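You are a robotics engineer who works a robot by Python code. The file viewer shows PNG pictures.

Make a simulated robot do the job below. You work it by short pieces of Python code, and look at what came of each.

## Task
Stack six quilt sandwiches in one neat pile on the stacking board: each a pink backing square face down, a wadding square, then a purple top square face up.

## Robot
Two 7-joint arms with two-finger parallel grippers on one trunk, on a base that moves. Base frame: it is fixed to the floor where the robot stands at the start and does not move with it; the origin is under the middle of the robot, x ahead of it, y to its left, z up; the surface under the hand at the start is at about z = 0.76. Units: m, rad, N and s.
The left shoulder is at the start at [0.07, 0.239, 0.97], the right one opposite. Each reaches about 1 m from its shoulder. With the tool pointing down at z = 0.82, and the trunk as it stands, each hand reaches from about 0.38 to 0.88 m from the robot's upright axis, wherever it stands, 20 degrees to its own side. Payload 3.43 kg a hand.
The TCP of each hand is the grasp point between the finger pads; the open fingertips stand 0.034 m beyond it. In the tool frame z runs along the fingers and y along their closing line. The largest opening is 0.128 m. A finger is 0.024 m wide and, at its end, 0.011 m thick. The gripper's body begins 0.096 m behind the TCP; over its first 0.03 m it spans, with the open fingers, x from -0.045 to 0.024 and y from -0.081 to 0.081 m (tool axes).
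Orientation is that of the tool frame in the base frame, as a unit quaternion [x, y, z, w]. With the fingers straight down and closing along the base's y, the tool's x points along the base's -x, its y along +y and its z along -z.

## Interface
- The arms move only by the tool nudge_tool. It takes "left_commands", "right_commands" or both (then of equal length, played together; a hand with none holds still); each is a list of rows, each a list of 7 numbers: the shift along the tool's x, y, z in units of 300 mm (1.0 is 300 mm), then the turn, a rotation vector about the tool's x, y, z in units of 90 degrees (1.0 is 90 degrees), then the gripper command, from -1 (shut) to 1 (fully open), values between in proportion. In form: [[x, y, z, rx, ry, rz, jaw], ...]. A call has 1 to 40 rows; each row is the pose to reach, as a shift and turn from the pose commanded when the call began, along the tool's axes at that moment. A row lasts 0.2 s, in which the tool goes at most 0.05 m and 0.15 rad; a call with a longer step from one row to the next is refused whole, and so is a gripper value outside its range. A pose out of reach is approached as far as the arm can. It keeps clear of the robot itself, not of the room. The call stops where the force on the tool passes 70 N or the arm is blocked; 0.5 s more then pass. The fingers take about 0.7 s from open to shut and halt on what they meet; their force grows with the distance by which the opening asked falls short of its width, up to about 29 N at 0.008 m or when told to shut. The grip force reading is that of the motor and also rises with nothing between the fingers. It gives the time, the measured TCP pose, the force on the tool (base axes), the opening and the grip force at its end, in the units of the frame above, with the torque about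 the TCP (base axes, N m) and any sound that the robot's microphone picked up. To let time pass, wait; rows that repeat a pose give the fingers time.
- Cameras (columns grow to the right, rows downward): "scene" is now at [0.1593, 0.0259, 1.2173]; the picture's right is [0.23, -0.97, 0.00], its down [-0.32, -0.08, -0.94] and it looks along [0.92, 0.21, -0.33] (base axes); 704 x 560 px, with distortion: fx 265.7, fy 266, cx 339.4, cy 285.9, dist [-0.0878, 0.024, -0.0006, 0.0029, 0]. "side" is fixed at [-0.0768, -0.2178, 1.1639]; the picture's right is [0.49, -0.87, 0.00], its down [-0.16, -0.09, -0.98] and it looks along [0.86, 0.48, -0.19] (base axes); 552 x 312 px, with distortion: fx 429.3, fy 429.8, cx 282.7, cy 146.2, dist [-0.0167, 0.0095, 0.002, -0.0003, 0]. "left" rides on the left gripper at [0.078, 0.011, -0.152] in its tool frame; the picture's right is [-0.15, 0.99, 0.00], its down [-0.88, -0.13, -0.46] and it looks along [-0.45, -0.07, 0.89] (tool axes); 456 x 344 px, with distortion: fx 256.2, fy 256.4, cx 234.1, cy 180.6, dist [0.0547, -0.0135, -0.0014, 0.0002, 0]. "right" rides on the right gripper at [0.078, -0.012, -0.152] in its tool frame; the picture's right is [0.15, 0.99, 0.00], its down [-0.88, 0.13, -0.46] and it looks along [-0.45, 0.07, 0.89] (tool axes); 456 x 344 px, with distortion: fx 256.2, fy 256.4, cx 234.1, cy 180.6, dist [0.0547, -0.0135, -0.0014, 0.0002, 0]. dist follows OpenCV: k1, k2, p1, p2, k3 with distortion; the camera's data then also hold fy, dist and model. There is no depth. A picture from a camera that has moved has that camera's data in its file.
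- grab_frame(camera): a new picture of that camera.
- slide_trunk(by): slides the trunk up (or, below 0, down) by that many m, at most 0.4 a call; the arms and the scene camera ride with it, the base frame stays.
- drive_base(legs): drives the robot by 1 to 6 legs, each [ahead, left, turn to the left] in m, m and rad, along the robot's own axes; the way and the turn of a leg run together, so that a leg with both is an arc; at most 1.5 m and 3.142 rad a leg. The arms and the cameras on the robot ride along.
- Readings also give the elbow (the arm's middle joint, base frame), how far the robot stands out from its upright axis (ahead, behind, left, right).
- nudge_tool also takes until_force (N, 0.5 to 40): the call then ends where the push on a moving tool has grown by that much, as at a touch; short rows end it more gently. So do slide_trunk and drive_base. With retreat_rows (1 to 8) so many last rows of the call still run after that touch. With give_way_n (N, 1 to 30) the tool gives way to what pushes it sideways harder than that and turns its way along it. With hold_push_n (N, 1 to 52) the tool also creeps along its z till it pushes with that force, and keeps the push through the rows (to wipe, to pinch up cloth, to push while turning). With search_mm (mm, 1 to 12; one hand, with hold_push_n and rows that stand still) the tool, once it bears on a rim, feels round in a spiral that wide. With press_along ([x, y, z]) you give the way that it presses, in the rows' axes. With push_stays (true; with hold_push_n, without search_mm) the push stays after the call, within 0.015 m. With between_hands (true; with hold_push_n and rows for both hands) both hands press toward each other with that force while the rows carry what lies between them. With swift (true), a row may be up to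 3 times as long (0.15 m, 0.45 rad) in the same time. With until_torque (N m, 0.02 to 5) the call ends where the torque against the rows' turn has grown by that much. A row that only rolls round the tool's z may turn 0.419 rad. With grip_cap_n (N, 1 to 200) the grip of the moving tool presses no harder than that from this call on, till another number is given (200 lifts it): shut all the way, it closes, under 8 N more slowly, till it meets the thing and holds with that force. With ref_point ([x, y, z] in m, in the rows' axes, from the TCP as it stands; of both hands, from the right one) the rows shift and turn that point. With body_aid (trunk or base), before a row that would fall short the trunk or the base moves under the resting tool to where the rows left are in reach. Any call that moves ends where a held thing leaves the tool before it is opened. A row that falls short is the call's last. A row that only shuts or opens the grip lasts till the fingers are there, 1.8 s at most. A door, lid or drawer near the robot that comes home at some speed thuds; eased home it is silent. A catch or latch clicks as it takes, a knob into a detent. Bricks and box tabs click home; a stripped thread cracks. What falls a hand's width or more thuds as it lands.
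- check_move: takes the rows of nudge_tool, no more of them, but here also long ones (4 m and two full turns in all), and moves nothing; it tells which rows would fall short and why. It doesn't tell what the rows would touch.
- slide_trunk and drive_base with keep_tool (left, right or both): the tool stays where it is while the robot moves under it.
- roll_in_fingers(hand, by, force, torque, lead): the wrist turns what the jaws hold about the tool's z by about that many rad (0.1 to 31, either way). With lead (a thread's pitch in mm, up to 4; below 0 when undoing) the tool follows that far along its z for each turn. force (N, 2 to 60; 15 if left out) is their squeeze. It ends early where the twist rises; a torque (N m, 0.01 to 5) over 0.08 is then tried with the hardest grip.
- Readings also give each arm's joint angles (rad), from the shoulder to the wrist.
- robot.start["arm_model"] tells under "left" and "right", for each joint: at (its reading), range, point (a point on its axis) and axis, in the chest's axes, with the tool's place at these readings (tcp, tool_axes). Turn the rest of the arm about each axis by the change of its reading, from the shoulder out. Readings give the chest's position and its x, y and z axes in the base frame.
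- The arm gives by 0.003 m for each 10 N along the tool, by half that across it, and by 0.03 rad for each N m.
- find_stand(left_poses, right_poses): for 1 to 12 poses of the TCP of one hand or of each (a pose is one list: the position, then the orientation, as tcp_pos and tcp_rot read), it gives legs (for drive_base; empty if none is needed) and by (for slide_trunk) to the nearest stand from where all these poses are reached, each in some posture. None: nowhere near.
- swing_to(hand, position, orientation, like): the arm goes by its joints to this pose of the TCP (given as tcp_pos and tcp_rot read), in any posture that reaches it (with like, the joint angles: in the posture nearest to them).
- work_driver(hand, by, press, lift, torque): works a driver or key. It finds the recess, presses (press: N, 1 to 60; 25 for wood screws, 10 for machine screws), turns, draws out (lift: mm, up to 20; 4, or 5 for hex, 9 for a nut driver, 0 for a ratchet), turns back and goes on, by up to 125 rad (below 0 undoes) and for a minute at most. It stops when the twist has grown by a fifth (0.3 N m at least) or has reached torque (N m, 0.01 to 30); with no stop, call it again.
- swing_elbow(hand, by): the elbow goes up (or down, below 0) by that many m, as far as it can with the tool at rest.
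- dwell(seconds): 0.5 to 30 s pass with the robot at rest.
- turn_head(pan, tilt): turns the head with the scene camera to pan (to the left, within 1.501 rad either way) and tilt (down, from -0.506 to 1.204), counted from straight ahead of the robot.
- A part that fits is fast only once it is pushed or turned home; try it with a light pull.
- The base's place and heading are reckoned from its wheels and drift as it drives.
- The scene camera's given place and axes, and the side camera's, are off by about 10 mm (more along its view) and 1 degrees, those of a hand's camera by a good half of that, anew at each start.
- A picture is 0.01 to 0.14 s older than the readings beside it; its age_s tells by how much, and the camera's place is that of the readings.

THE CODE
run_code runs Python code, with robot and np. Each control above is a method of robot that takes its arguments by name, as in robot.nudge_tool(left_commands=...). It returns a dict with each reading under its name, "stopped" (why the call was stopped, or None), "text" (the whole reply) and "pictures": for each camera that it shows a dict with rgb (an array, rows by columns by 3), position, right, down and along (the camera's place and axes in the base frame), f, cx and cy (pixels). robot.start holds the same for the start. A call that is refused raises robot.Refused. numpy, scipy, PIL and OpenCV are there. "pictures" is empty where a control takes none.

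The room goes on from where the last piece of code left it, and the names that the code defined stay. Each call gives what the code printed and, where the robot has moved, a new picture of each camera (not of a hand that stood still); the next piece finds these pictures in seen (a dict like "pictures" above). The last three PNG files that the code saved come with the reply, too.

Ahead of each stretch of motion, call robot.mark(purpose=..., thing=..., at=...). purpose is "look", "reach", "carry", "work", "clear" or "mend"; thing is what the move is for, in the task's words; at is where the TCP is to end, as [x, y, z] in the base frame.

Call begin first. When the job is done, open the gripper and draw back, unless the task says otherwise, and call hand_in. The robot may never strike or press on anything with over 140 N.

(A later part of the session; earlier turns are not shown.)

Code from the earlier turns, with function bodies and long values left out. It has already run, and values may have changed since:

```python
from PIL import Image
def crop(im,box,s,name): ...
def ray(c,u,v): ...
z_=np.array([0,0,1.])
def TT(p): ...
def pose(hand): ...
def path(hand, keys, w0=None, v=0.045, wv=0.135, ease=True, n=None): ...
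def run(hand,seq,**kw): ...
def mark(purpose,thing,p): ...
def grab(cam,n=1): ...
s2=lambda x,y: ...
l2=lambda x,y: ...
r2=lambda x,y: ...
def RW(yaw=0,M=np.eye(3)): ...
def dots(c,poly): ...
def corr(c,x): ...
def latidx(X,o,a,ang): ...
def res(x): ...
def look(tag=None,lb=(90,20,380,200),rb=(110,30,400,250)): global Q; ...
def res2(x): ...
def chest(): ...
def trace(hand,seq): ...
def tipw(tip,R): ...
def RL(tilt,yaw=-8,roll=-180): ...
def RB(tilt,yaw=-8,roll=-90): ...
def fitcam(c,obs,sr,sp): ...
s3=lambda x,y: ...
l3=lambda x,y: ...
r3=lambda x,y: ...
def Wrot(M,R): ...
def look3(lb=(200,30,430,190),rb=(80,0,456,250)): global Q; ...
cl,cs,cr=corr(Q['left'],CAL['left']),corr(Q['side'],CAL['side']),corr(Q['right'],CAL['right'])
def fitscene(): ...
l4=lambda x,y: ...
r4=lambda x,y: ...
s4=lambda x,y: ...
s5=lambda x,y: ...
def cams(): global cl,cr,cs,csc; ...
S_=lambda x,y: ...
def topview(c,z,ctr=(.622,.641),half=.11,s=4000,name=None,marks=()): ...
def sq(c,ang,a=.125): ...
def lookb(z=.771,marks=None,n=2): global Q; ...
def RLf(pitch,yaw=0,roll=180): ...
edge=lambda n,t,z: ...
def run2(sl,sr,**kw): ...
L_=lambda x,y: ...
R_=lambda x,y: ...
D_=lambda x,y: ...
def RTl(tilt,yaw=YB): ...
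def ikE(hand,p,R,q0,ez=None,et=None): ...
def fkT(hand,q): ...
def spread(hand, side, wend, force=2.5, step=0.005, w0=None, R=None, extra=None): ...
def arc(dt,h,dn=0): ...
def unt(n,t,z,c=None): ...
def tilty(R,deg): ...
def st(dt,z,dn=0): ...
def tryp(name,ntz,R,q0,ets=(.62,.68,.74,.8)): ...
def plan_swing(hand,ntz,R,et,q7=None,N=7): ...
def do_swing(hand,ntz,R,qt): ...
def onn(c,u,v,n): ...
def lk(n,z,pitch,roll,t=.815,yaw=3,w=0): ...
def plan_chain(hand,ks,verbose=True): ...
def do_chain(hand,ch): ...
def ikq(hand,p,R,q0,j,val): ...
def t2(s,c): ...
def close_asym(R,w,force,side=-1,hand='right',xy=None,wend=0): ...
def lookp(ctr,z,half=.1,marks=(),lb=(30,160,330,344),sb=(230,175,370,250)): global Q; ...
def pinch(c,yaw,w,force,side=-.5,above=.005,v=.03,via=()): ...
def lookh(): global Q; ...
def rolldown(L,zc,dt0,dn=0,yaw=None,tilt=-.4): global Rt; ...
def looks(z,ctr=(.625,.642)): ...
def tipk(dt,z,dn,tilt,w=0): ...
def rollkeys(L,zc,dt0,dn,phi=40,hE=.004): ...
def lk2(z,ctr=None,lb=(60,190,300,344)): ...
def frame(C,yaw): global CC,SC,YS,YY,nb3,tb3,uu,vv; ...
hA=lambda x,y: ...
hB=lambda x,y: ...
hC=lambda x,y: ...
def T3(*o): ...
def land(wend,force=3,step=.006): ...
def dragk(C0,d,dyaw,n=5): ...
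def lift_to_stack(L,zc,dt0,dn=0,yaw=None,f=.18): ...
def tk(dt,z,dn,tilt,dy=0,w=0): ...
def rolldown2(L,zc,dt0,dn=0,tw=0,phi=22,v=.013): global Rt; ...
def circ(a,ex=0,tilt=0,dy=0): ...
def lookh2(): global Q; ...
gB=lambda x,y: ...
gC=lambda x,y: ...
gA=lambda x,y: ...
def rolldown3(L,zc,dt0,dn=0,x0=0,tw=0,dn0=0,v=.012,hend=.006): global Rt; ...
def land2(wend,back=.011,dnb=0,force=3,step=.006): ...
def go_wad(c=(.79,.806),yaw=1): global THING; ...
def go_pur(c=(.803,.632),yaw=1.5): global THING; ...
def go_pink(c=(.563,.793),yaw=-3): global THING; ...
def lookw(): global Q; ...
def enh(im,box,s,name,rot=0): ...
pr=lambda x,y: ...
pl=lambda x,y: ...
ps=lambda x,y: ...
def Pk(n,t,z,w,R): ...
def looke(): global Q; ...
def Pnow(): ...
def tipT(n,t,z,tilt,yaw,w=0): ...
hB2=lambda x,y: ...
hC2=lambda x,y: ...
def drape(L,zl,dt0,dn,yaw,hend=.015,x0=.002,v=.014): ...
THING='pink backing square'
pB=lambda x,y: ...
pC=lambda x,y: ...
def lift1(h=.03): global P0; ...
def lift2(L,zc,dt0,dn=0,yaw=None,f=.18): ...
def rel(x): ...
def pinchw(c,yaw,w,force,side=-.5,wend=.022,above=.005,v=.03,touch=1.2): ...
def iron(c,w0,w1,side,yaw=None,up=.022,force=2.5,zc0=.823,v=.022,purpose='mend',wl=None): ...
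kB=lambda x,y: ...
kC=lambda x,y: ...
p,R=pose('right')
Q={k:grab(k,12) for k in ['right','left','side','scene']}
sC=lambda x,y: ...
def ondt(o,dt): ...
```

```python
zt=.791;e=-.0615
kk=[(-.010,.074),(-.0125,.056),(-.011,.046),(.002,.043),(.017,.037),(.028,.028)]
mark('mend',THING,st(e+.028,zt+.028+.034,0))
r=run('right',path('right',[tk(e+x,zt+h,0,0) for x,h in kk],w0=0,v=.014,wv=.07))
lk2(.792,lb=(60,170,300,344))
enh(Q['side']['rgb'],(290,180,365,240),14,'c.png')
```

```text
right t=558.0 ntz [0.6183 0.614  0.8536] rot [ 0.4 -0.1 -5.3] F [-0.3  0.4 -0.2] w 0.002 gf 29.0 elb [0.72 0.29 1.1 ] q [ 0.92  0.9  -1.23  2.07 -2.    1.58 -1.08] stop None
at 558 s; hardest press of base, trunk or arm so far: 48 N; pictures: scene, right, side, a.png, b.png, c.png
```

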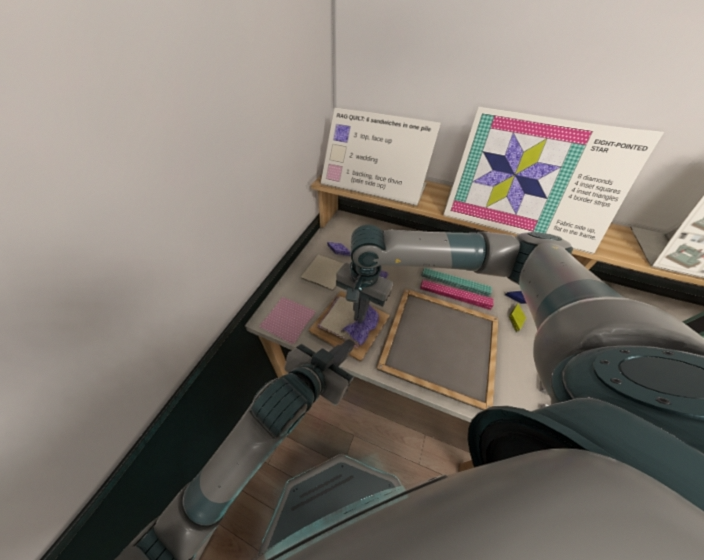

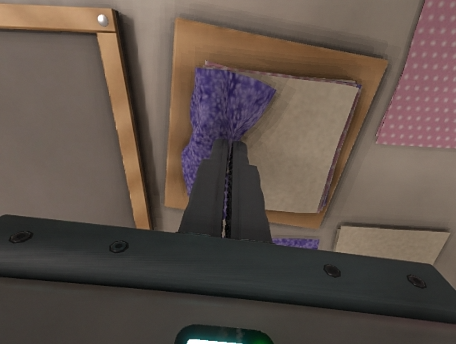

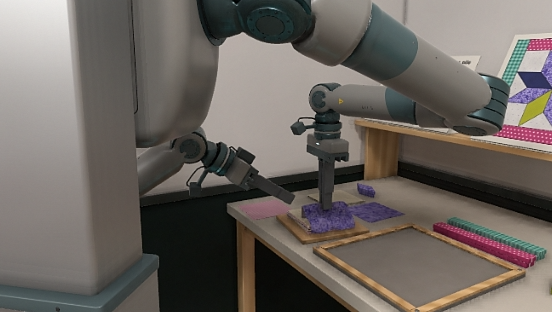

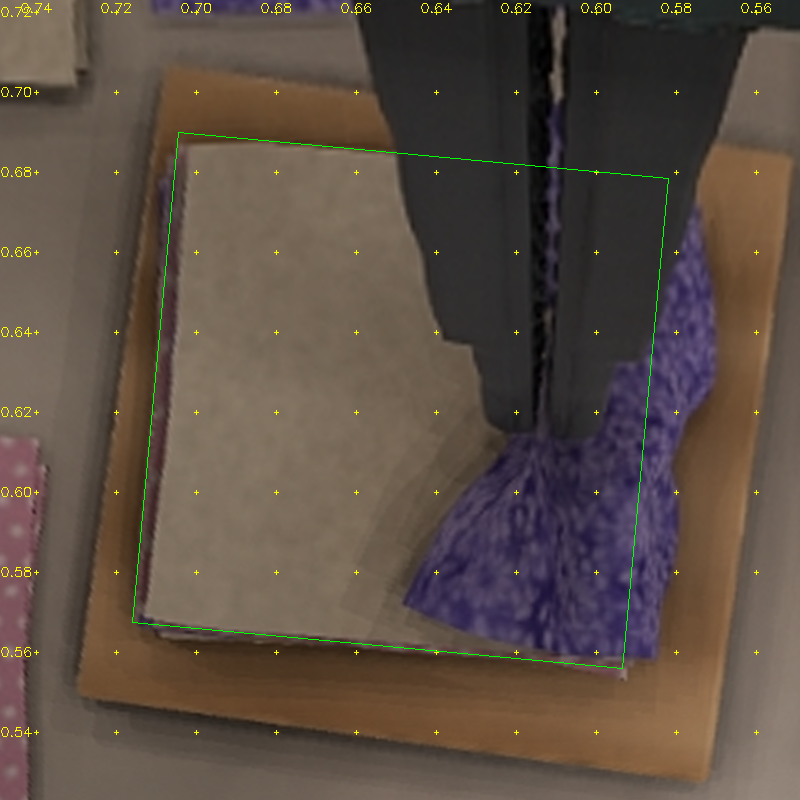

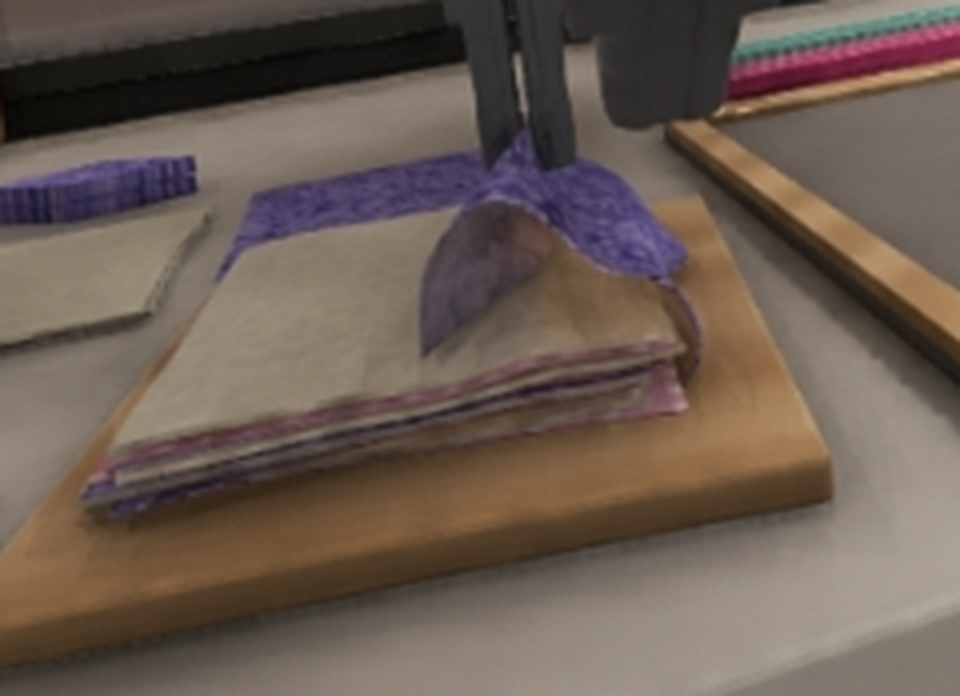

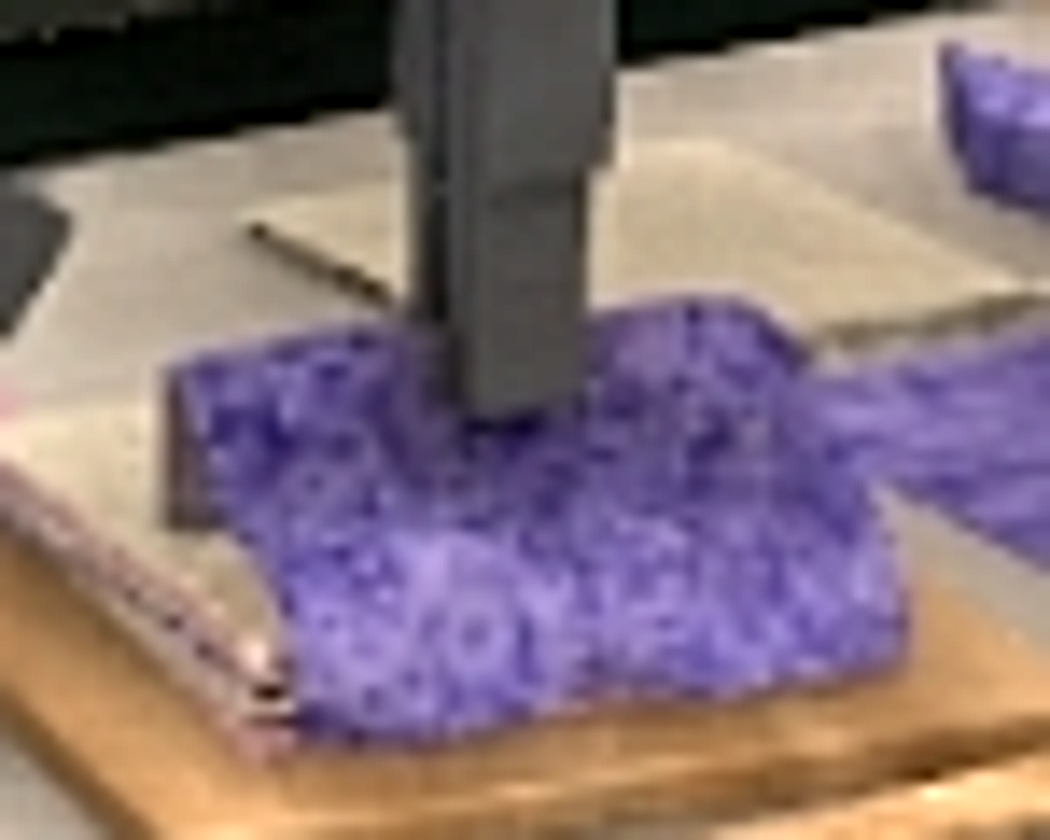

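```python
r=run('right',path('right',[tk(e+.043,zt+.030,0,0)],w0=0,v=.007))
lk2(.792,lb=(60,170,300,344))
enh(Q['side']['rgb'],(290,180,365,240),14,'c.png')
```

```text
right t=559.2 ntz [0.6227 0.6306 0.8534] rot [-0.2  0.3 -5.3] F [ 0.9 -0.3 -1.4] w 0.002 gf 29.0 elb [0.72 0.31 1.1 ] q [ 0.95  0.86 -1.23  2.02 -1.99  1.6  -1.09] stop None
at 559 s; hardest press of base, trunk or arm so far: 48 N; pictures: scene, right, side, a.png, b.png, c.png
```

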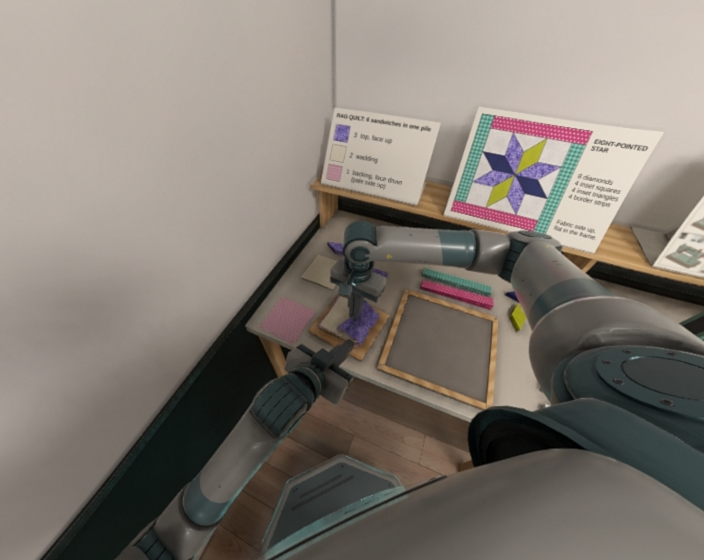

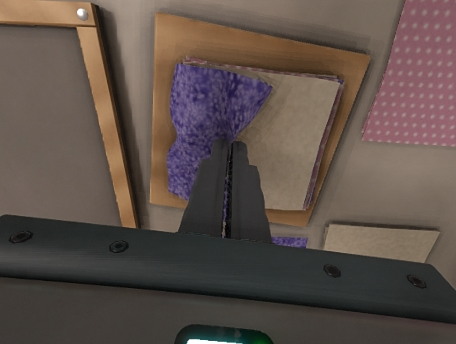

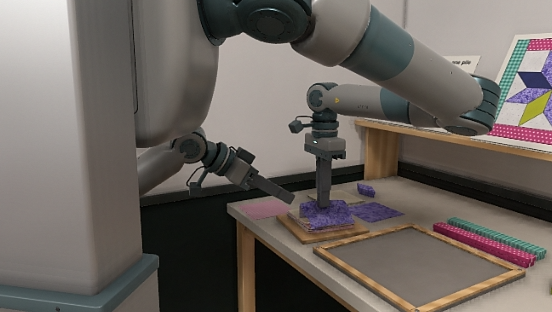

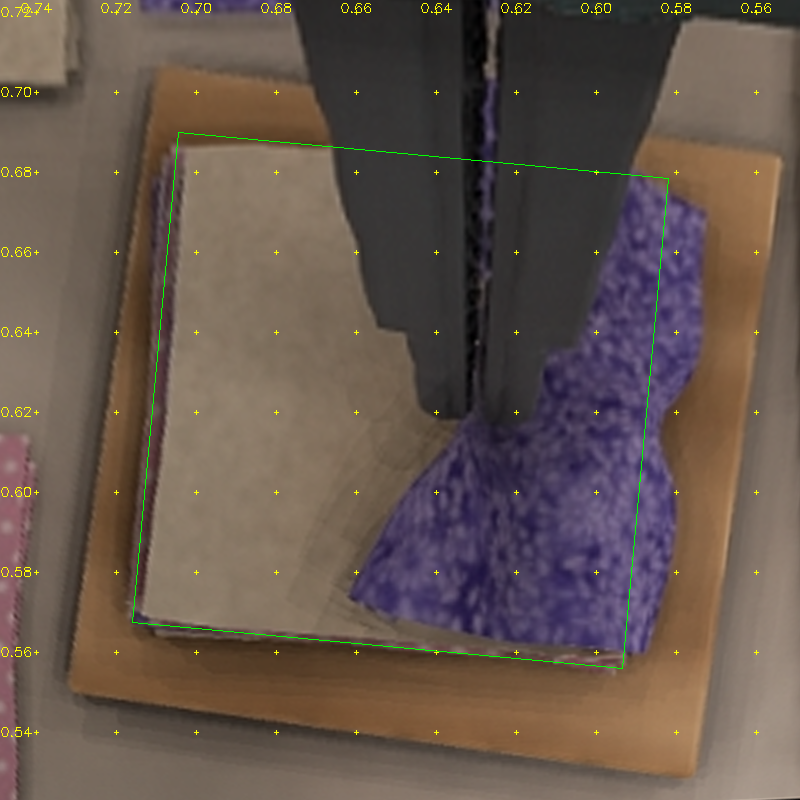

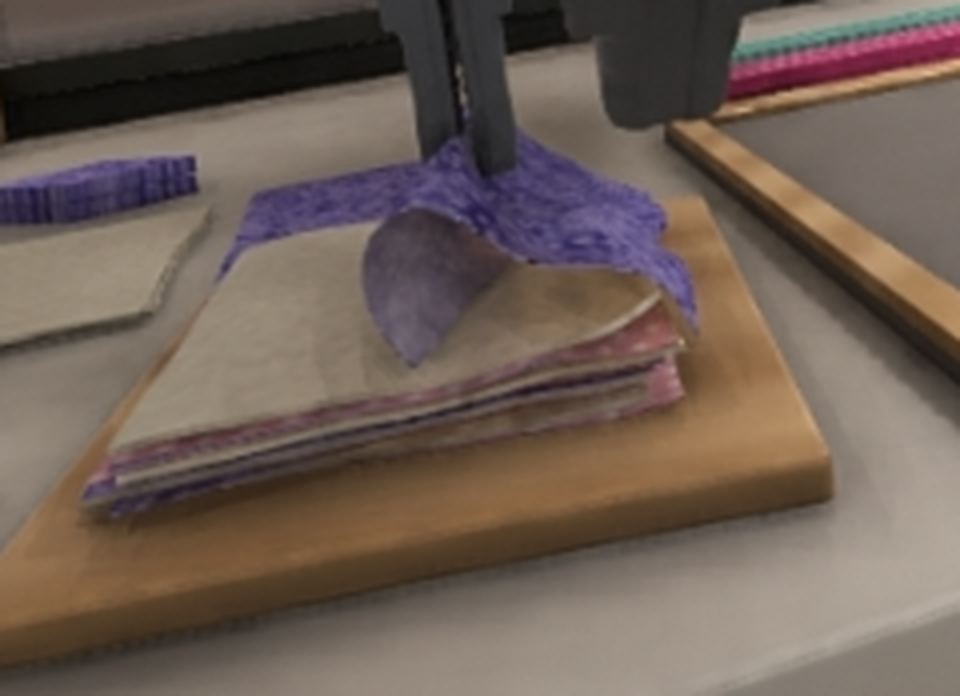

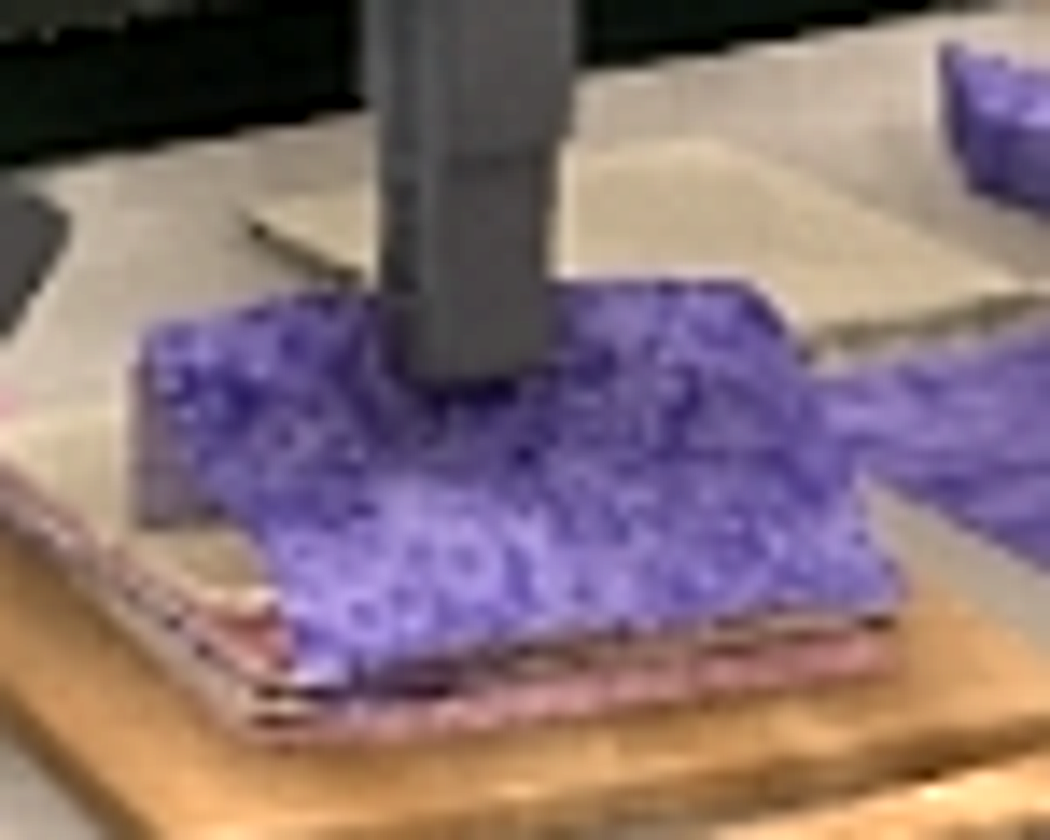

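```python
kk=[(.028,.032),(.010,.040),(-.008,.050),(-.013,.062),(-.008,.076),(.010,.079)]
mark('mend',THING,st(e+.010,zt+.079+.034,0))
r=run('right',path('right',[tk(e+x,zt+h,0,0) for x,h in kk],w0=0,v=.016,wv=.07))
Q={k:grab(k,4) for k in ['right','left','side']};cams()
crop(Q['right']['rgb'],(90,20,360,230),4,'a.png')
Image.fromarray(Q['left']['rgb']).rotate(180).crop((20,130,300,344)).resize((1120,856),Image.LANCZOS).save('b.png');enh(Q['side']['rgb'],(290,170,365,235),14,'c.png')
```

```text
right t=561.6 ntz [0.6179 0.5985 0.9053] rot [ 0.  -0.1 -5.4] F [ 0.1 -0.2  0.3] w 0.002 gf 29.1 elb [0.73 0.28 1.12] q [ 0.99  0.95 -1.19  2.16 -1.91  1.66 -1.04] stop None
at 562 s; hardest press of base, trunk or arm so far: 48 N; pictures: scene, right, side, a.png, b.png, c.png
```

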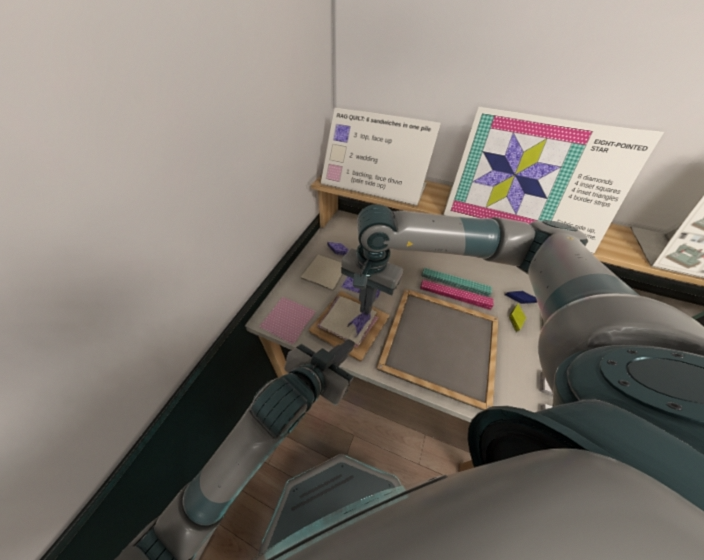

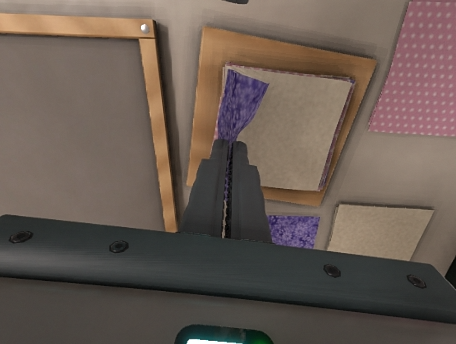

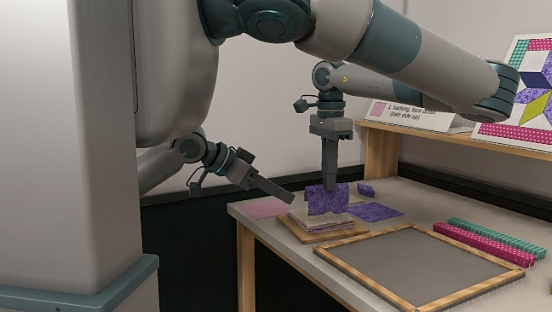

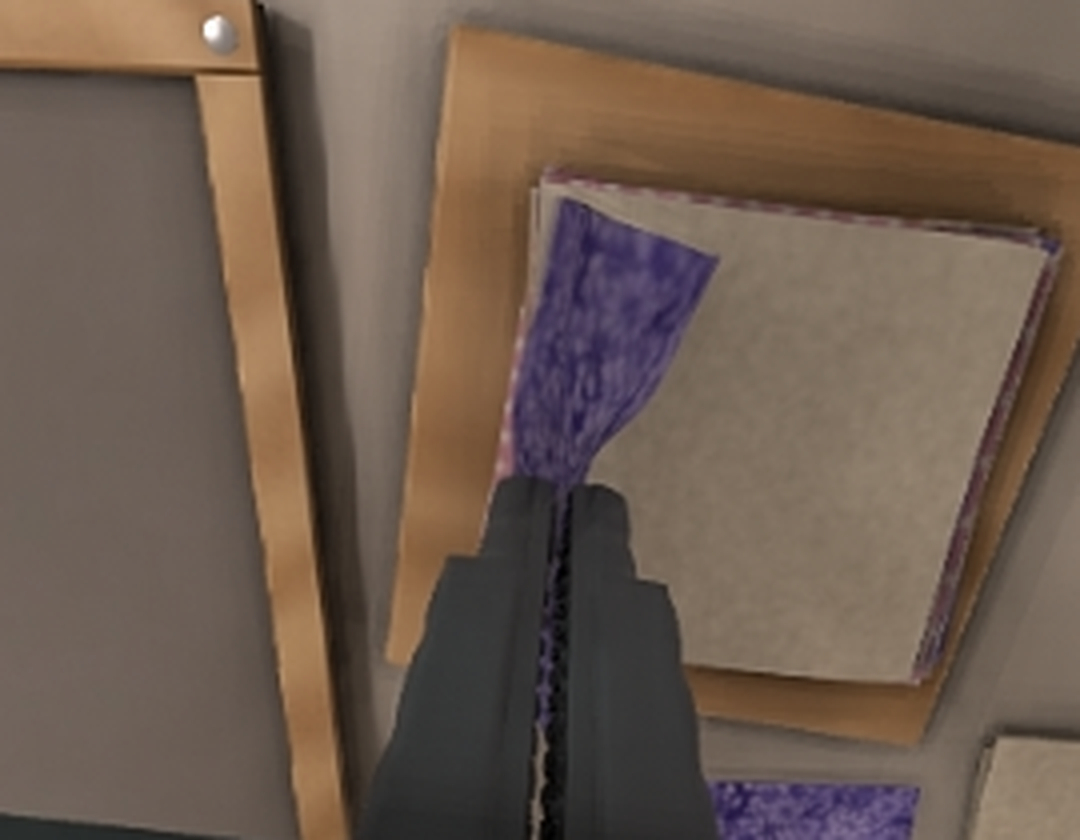

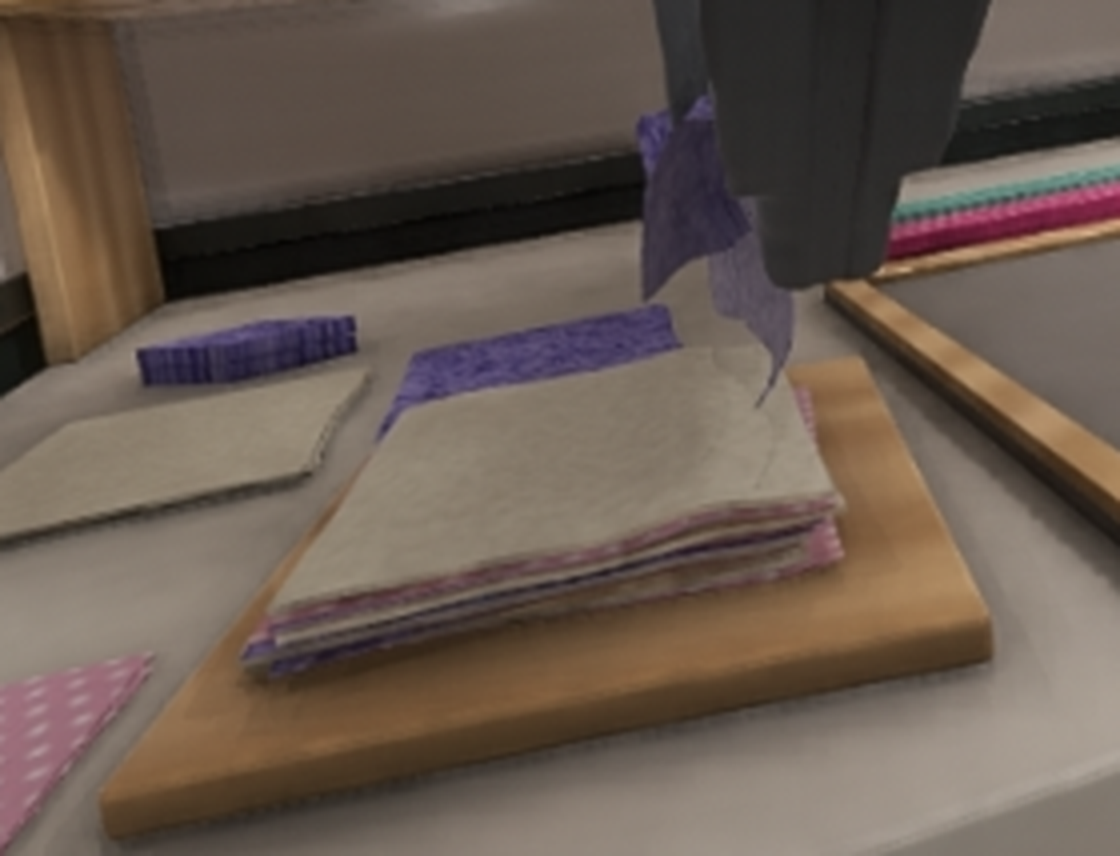

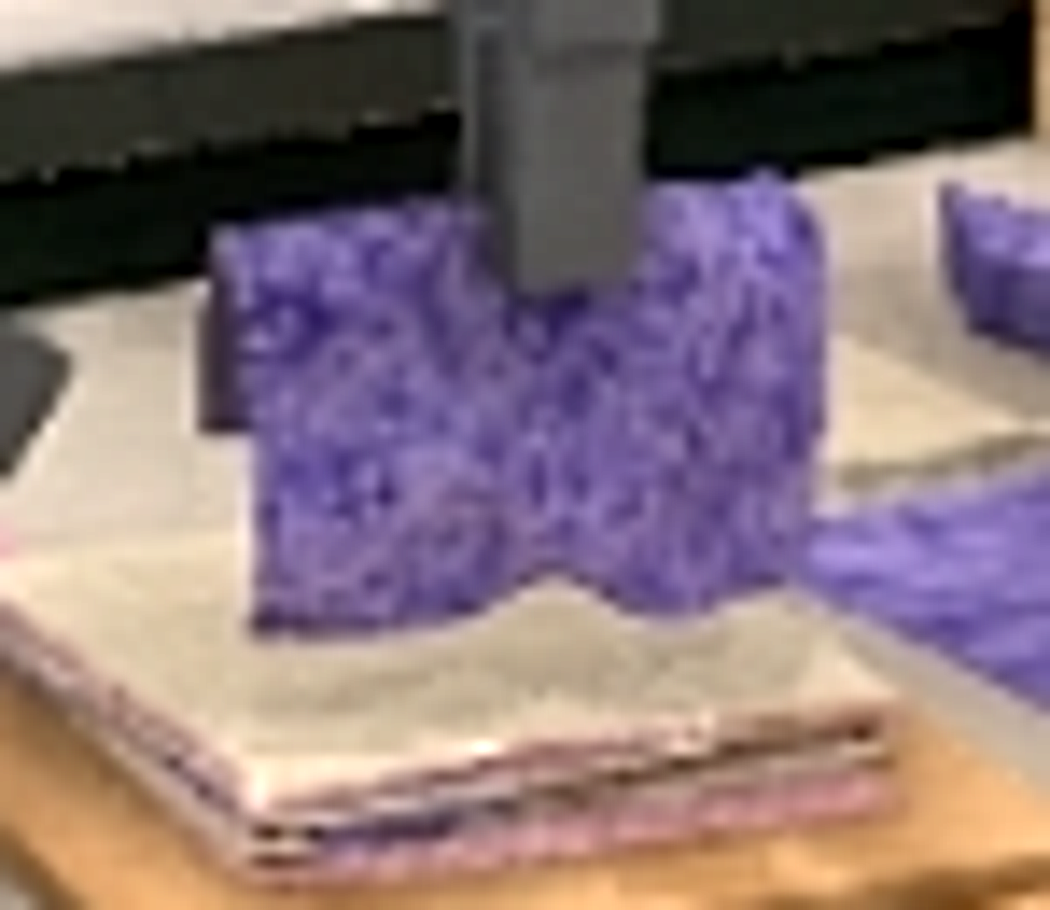

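```python
print('hand tip',rel(TT(pose('right')[0])-z_*.034))
print('near bottom',rel(T3(hB(755,410),sC(252,632))));print('near flap',rel(T3(hA(718,258),hB(645,300),sC(203,430))))
print('dent',rel(T3(hB(715,312),sC(550,578))))
def ondn(o,dn):
    c,u,v=o;d=TT(ray(c,u,v));p=TT(c['position']);s=(dn-(p-CC)@uu)/(d@uu);return p+d*s
for xy,dn_ in [((680,268),-.035),((710,255),-.02),((735,245),-.01),((750,232),0),((750,232),.015)]: print(xy,rel(ondn(hB(*xy),dn_)))
for xy in [(400,635),(480,610),(640,610),(720,600),(790,580)]: print(xy,rel(ondt(sC(*xy),-.054)))
```

```text
hand tip (np.float64(-0.0004), np.float64(-0.0507), np.float64(0.8713))
[0.5615 0.6047 0.8122] [0.0009, 0.0009]
near bottom (np.float64(-0.0572), np.float64(-0.0498), np.float64(0.8122))
[0.567  0.6264 0.8413] [0.0012, 0.0012, 0.0014]
near flap (np.float64(-0.0537), np.float64(-0.0277), np.float64(0.8413))
[0.6231 0.604  0.8157] [0.0042, 0.0042]
dent (np.float64(0.0042), np.float64(-0.0448), np.float64(0.8157))
(680, 268) (np.float64(-0.035), np.float64(-0.0371), np.float64(0.8427))
(710, 255) (np.float64(-0.02), np.float64(-0.0449), np.float64(0.8417))
(735, 245) (np.float64(-0.01), np.float64(-0.0521), np.float64(0.8413))
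(750, 232) (np.float64(-0.0), np.float64(-0.0571), np.float64(0.8423))
(750, 232) (np.float64(0.015), np.float64(-0.0577), np.float64(0.8396))
(400, 635) (np.float64(-0.0308), np.float64(-0.054), np.float64(0.8096))
(480, 610) (np.float64(-0.0152), np.float64(-0.054), np.float64(0.8116))
(640, 610) (np.float64(0.0166), np.float64(-0.054), np.float64(0.8064))
(720, 600) (np.float64(0.0327), np.float64(-0.054), np.float64(0.8056))
(790, 580) (np.float64(0.047), np.float64(-0.054), np.float64(0.807))
at 562 s; hardest press of base, trunk or arm so far: 48 N; pictures: none, as the robot has not moved
```

```python
kk=[(.009,.065),(.010,.0565),(.022,.0555),(.036,.052),(.050,.044),(.060,.034),(.0635,.0275)]
mark('mend',THING,st(e+.071,.8245,0))
r=run('right',path('right',[tk(e+x,zt+h,.001,0) for x,h in kk],w0=0,v=.013,wv=.07))
lk2(.792,lb=(60,170,300,344))
enh(Q['side']['rgb'],(290,180,365,240),14,'c.png')
```

```text
right t=563.9 ntz [0.624  0.651  0.8538] rot [-0.1  0.1 -4.8] F [-0.   0.4 -0.1] w 0.002 gf 28.8 elb [0.72 0.33 1.09] q [ 0.96  0.82 -1.23  1.97 -2.    1.61 -1.11] stop None
at 564 s; hardest press of base, trunk or arm so far: 48 N; pictures: scene, right, side, a.png, b.png, c.png
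```

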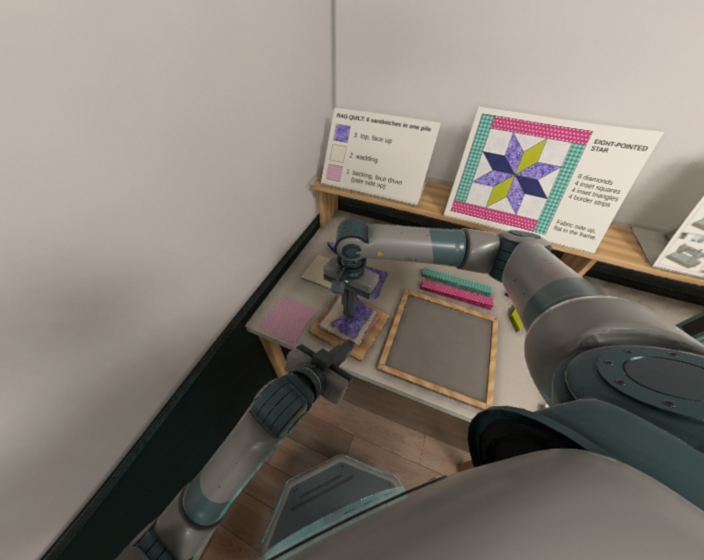

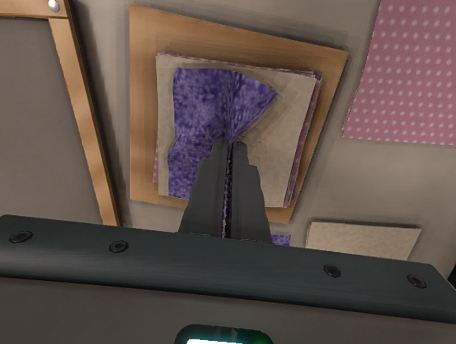

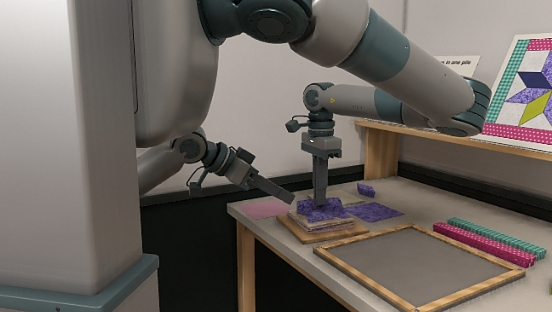

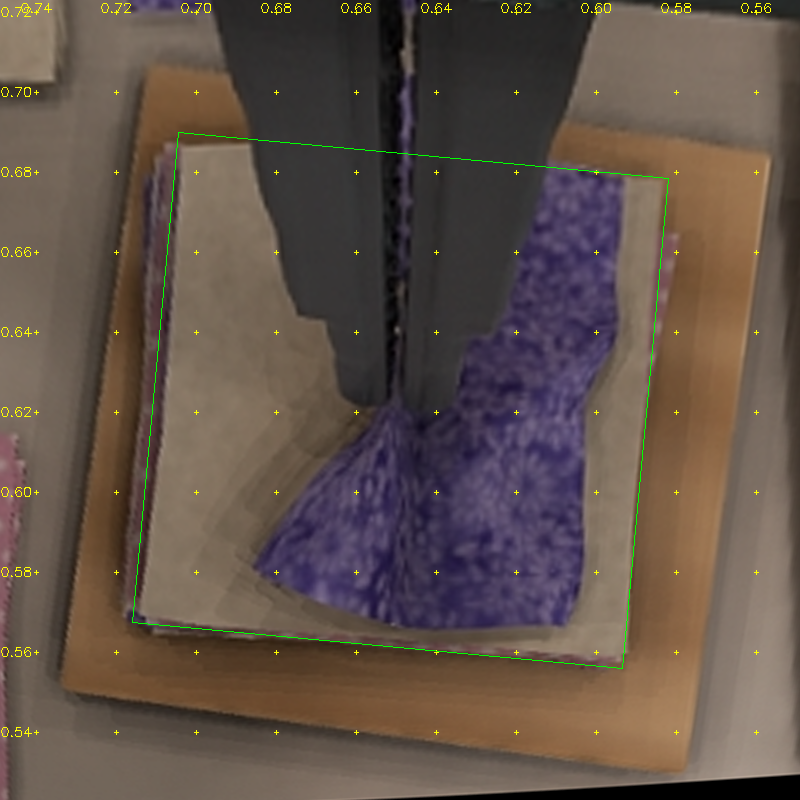

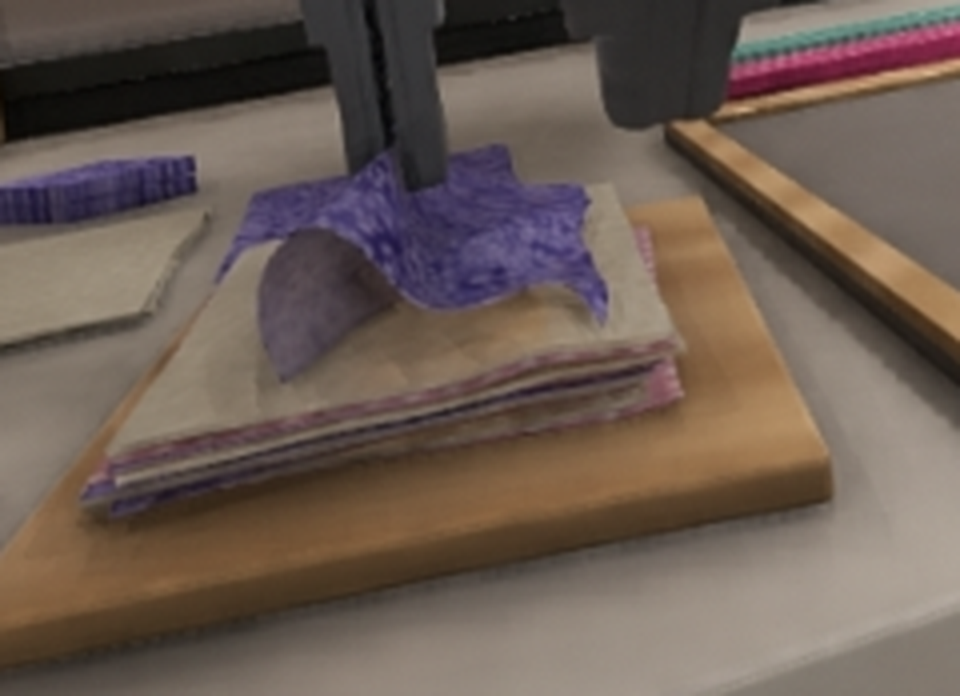

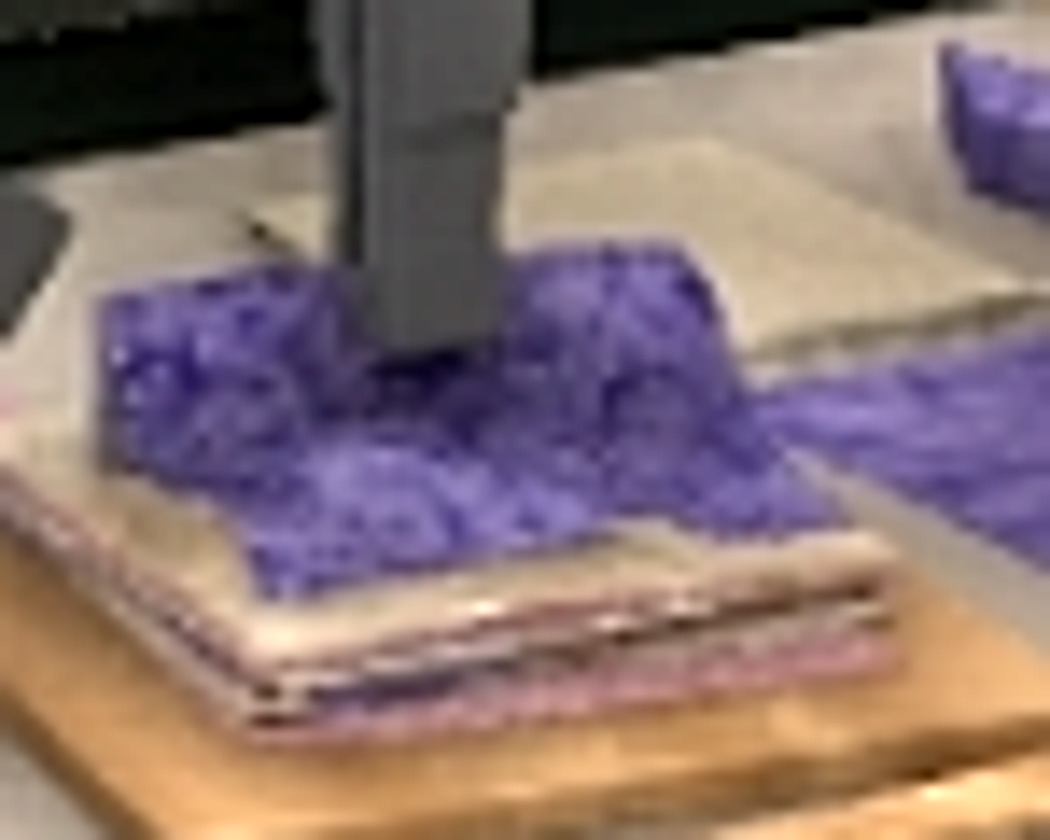

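```python
kk=[(.0615,.0245),(.054,.024),(.046,.0205),(.039,.014)]
r=run('right',path('right',[tk(e+x,zt+h,.0005,0) for x,h in kk],w0=0,v=.008,wv=.07))
lk2(.792,lb=(60,170,300,344))
enh(Q['side']['rgb'],(290,180,365,240),14,'c.png')
```

```text
right t=565.6 ntz [0.6225 0.6263 0.837 ] rot [-0.   0.1 -5.4] F [-1.1  0.8  0.3] w 0.002 gf 29.1 elb [0.71 0.3  1.09] q [ 0.91  0.87 -1.24  2.01 -2.02  1.57 -1.1 ] stop None
at 566 s; hardest press of base, trunk or arm so far: 48 N; pictures: scene, right, side, a.png, b.png, c.png
```

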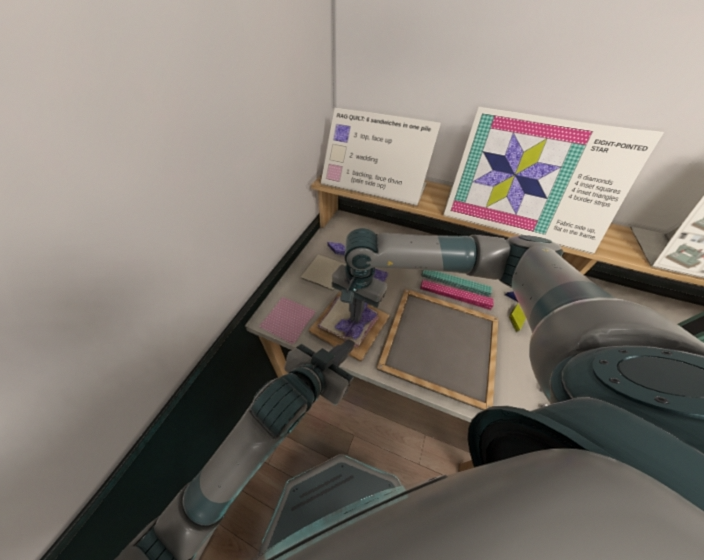

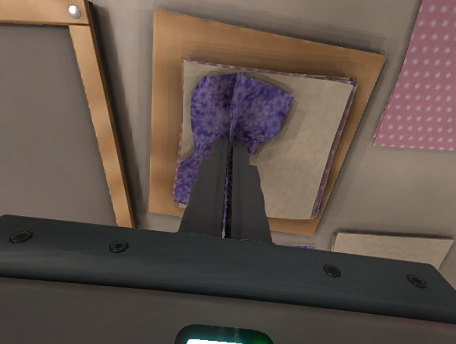

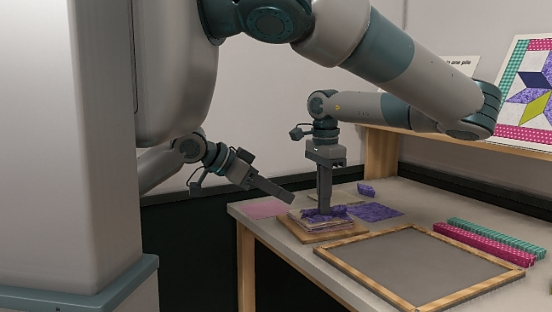

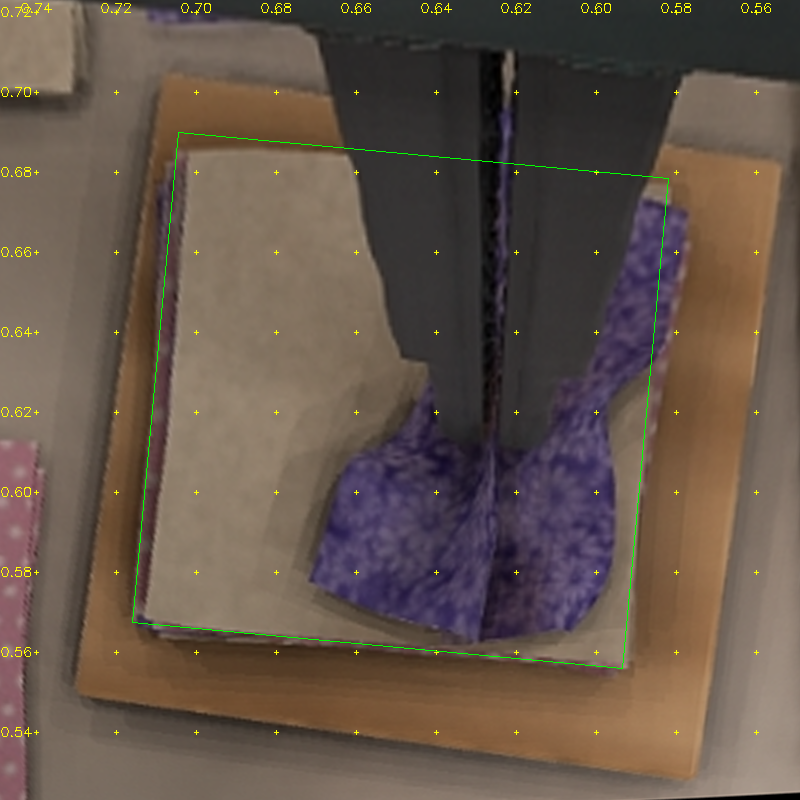

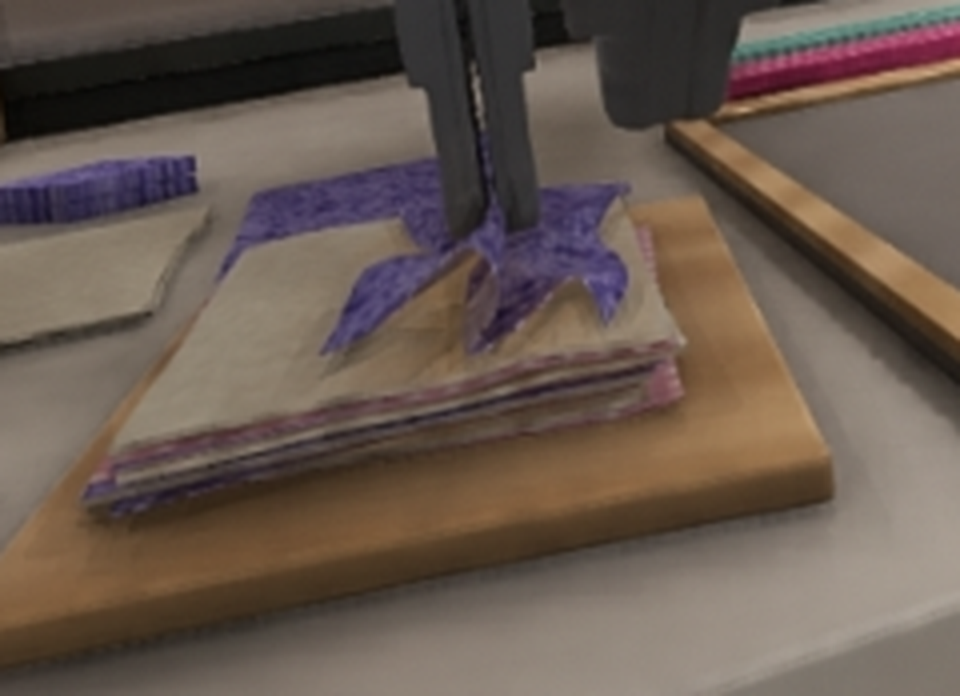

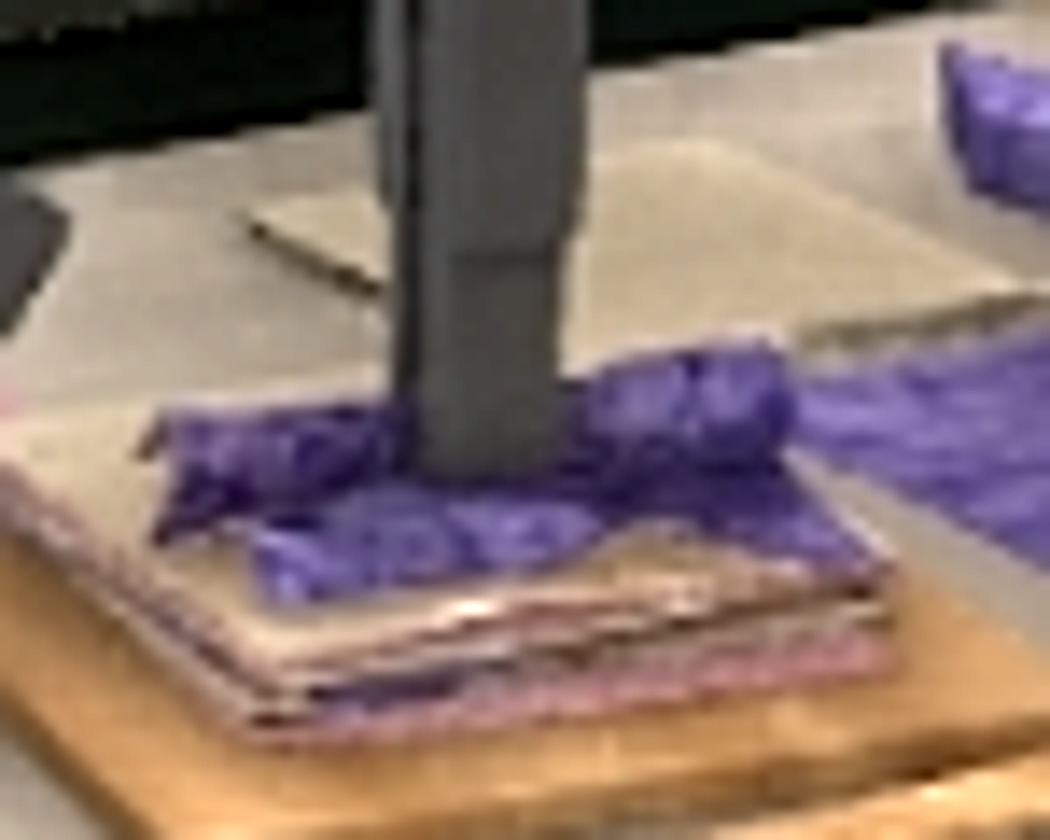

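```python
kk=[(.040,.009),(.047,.007),(.056,.006)]
r=run('right',path('right',[tk(e+x,zt+h,.0005,0) for x,h in kk],w0=0,v=.007,wv=.07))
lk2(.792,lb=(60,170,300,344))
enh(Q['side']['rgb'],(290,180,365,240),14,'c.png')
```

```text
right t=566.7 ntz [0.622  0.6441 0.8314] rot [ 0.1 -0.2 -5.6] F [-0.1 -0.1 -0.4] w 0.002 gf 28.7 elb [0.71 0.32 1.08] q [ 0.92  0.83 -1.25  1.96 -2.04  1.57 -1.1 ] stop None
at 567 s; hardest press of base, trunk or arm so far: 48 N; pictures: scene, right, side, a.png, b.png, c.png
```

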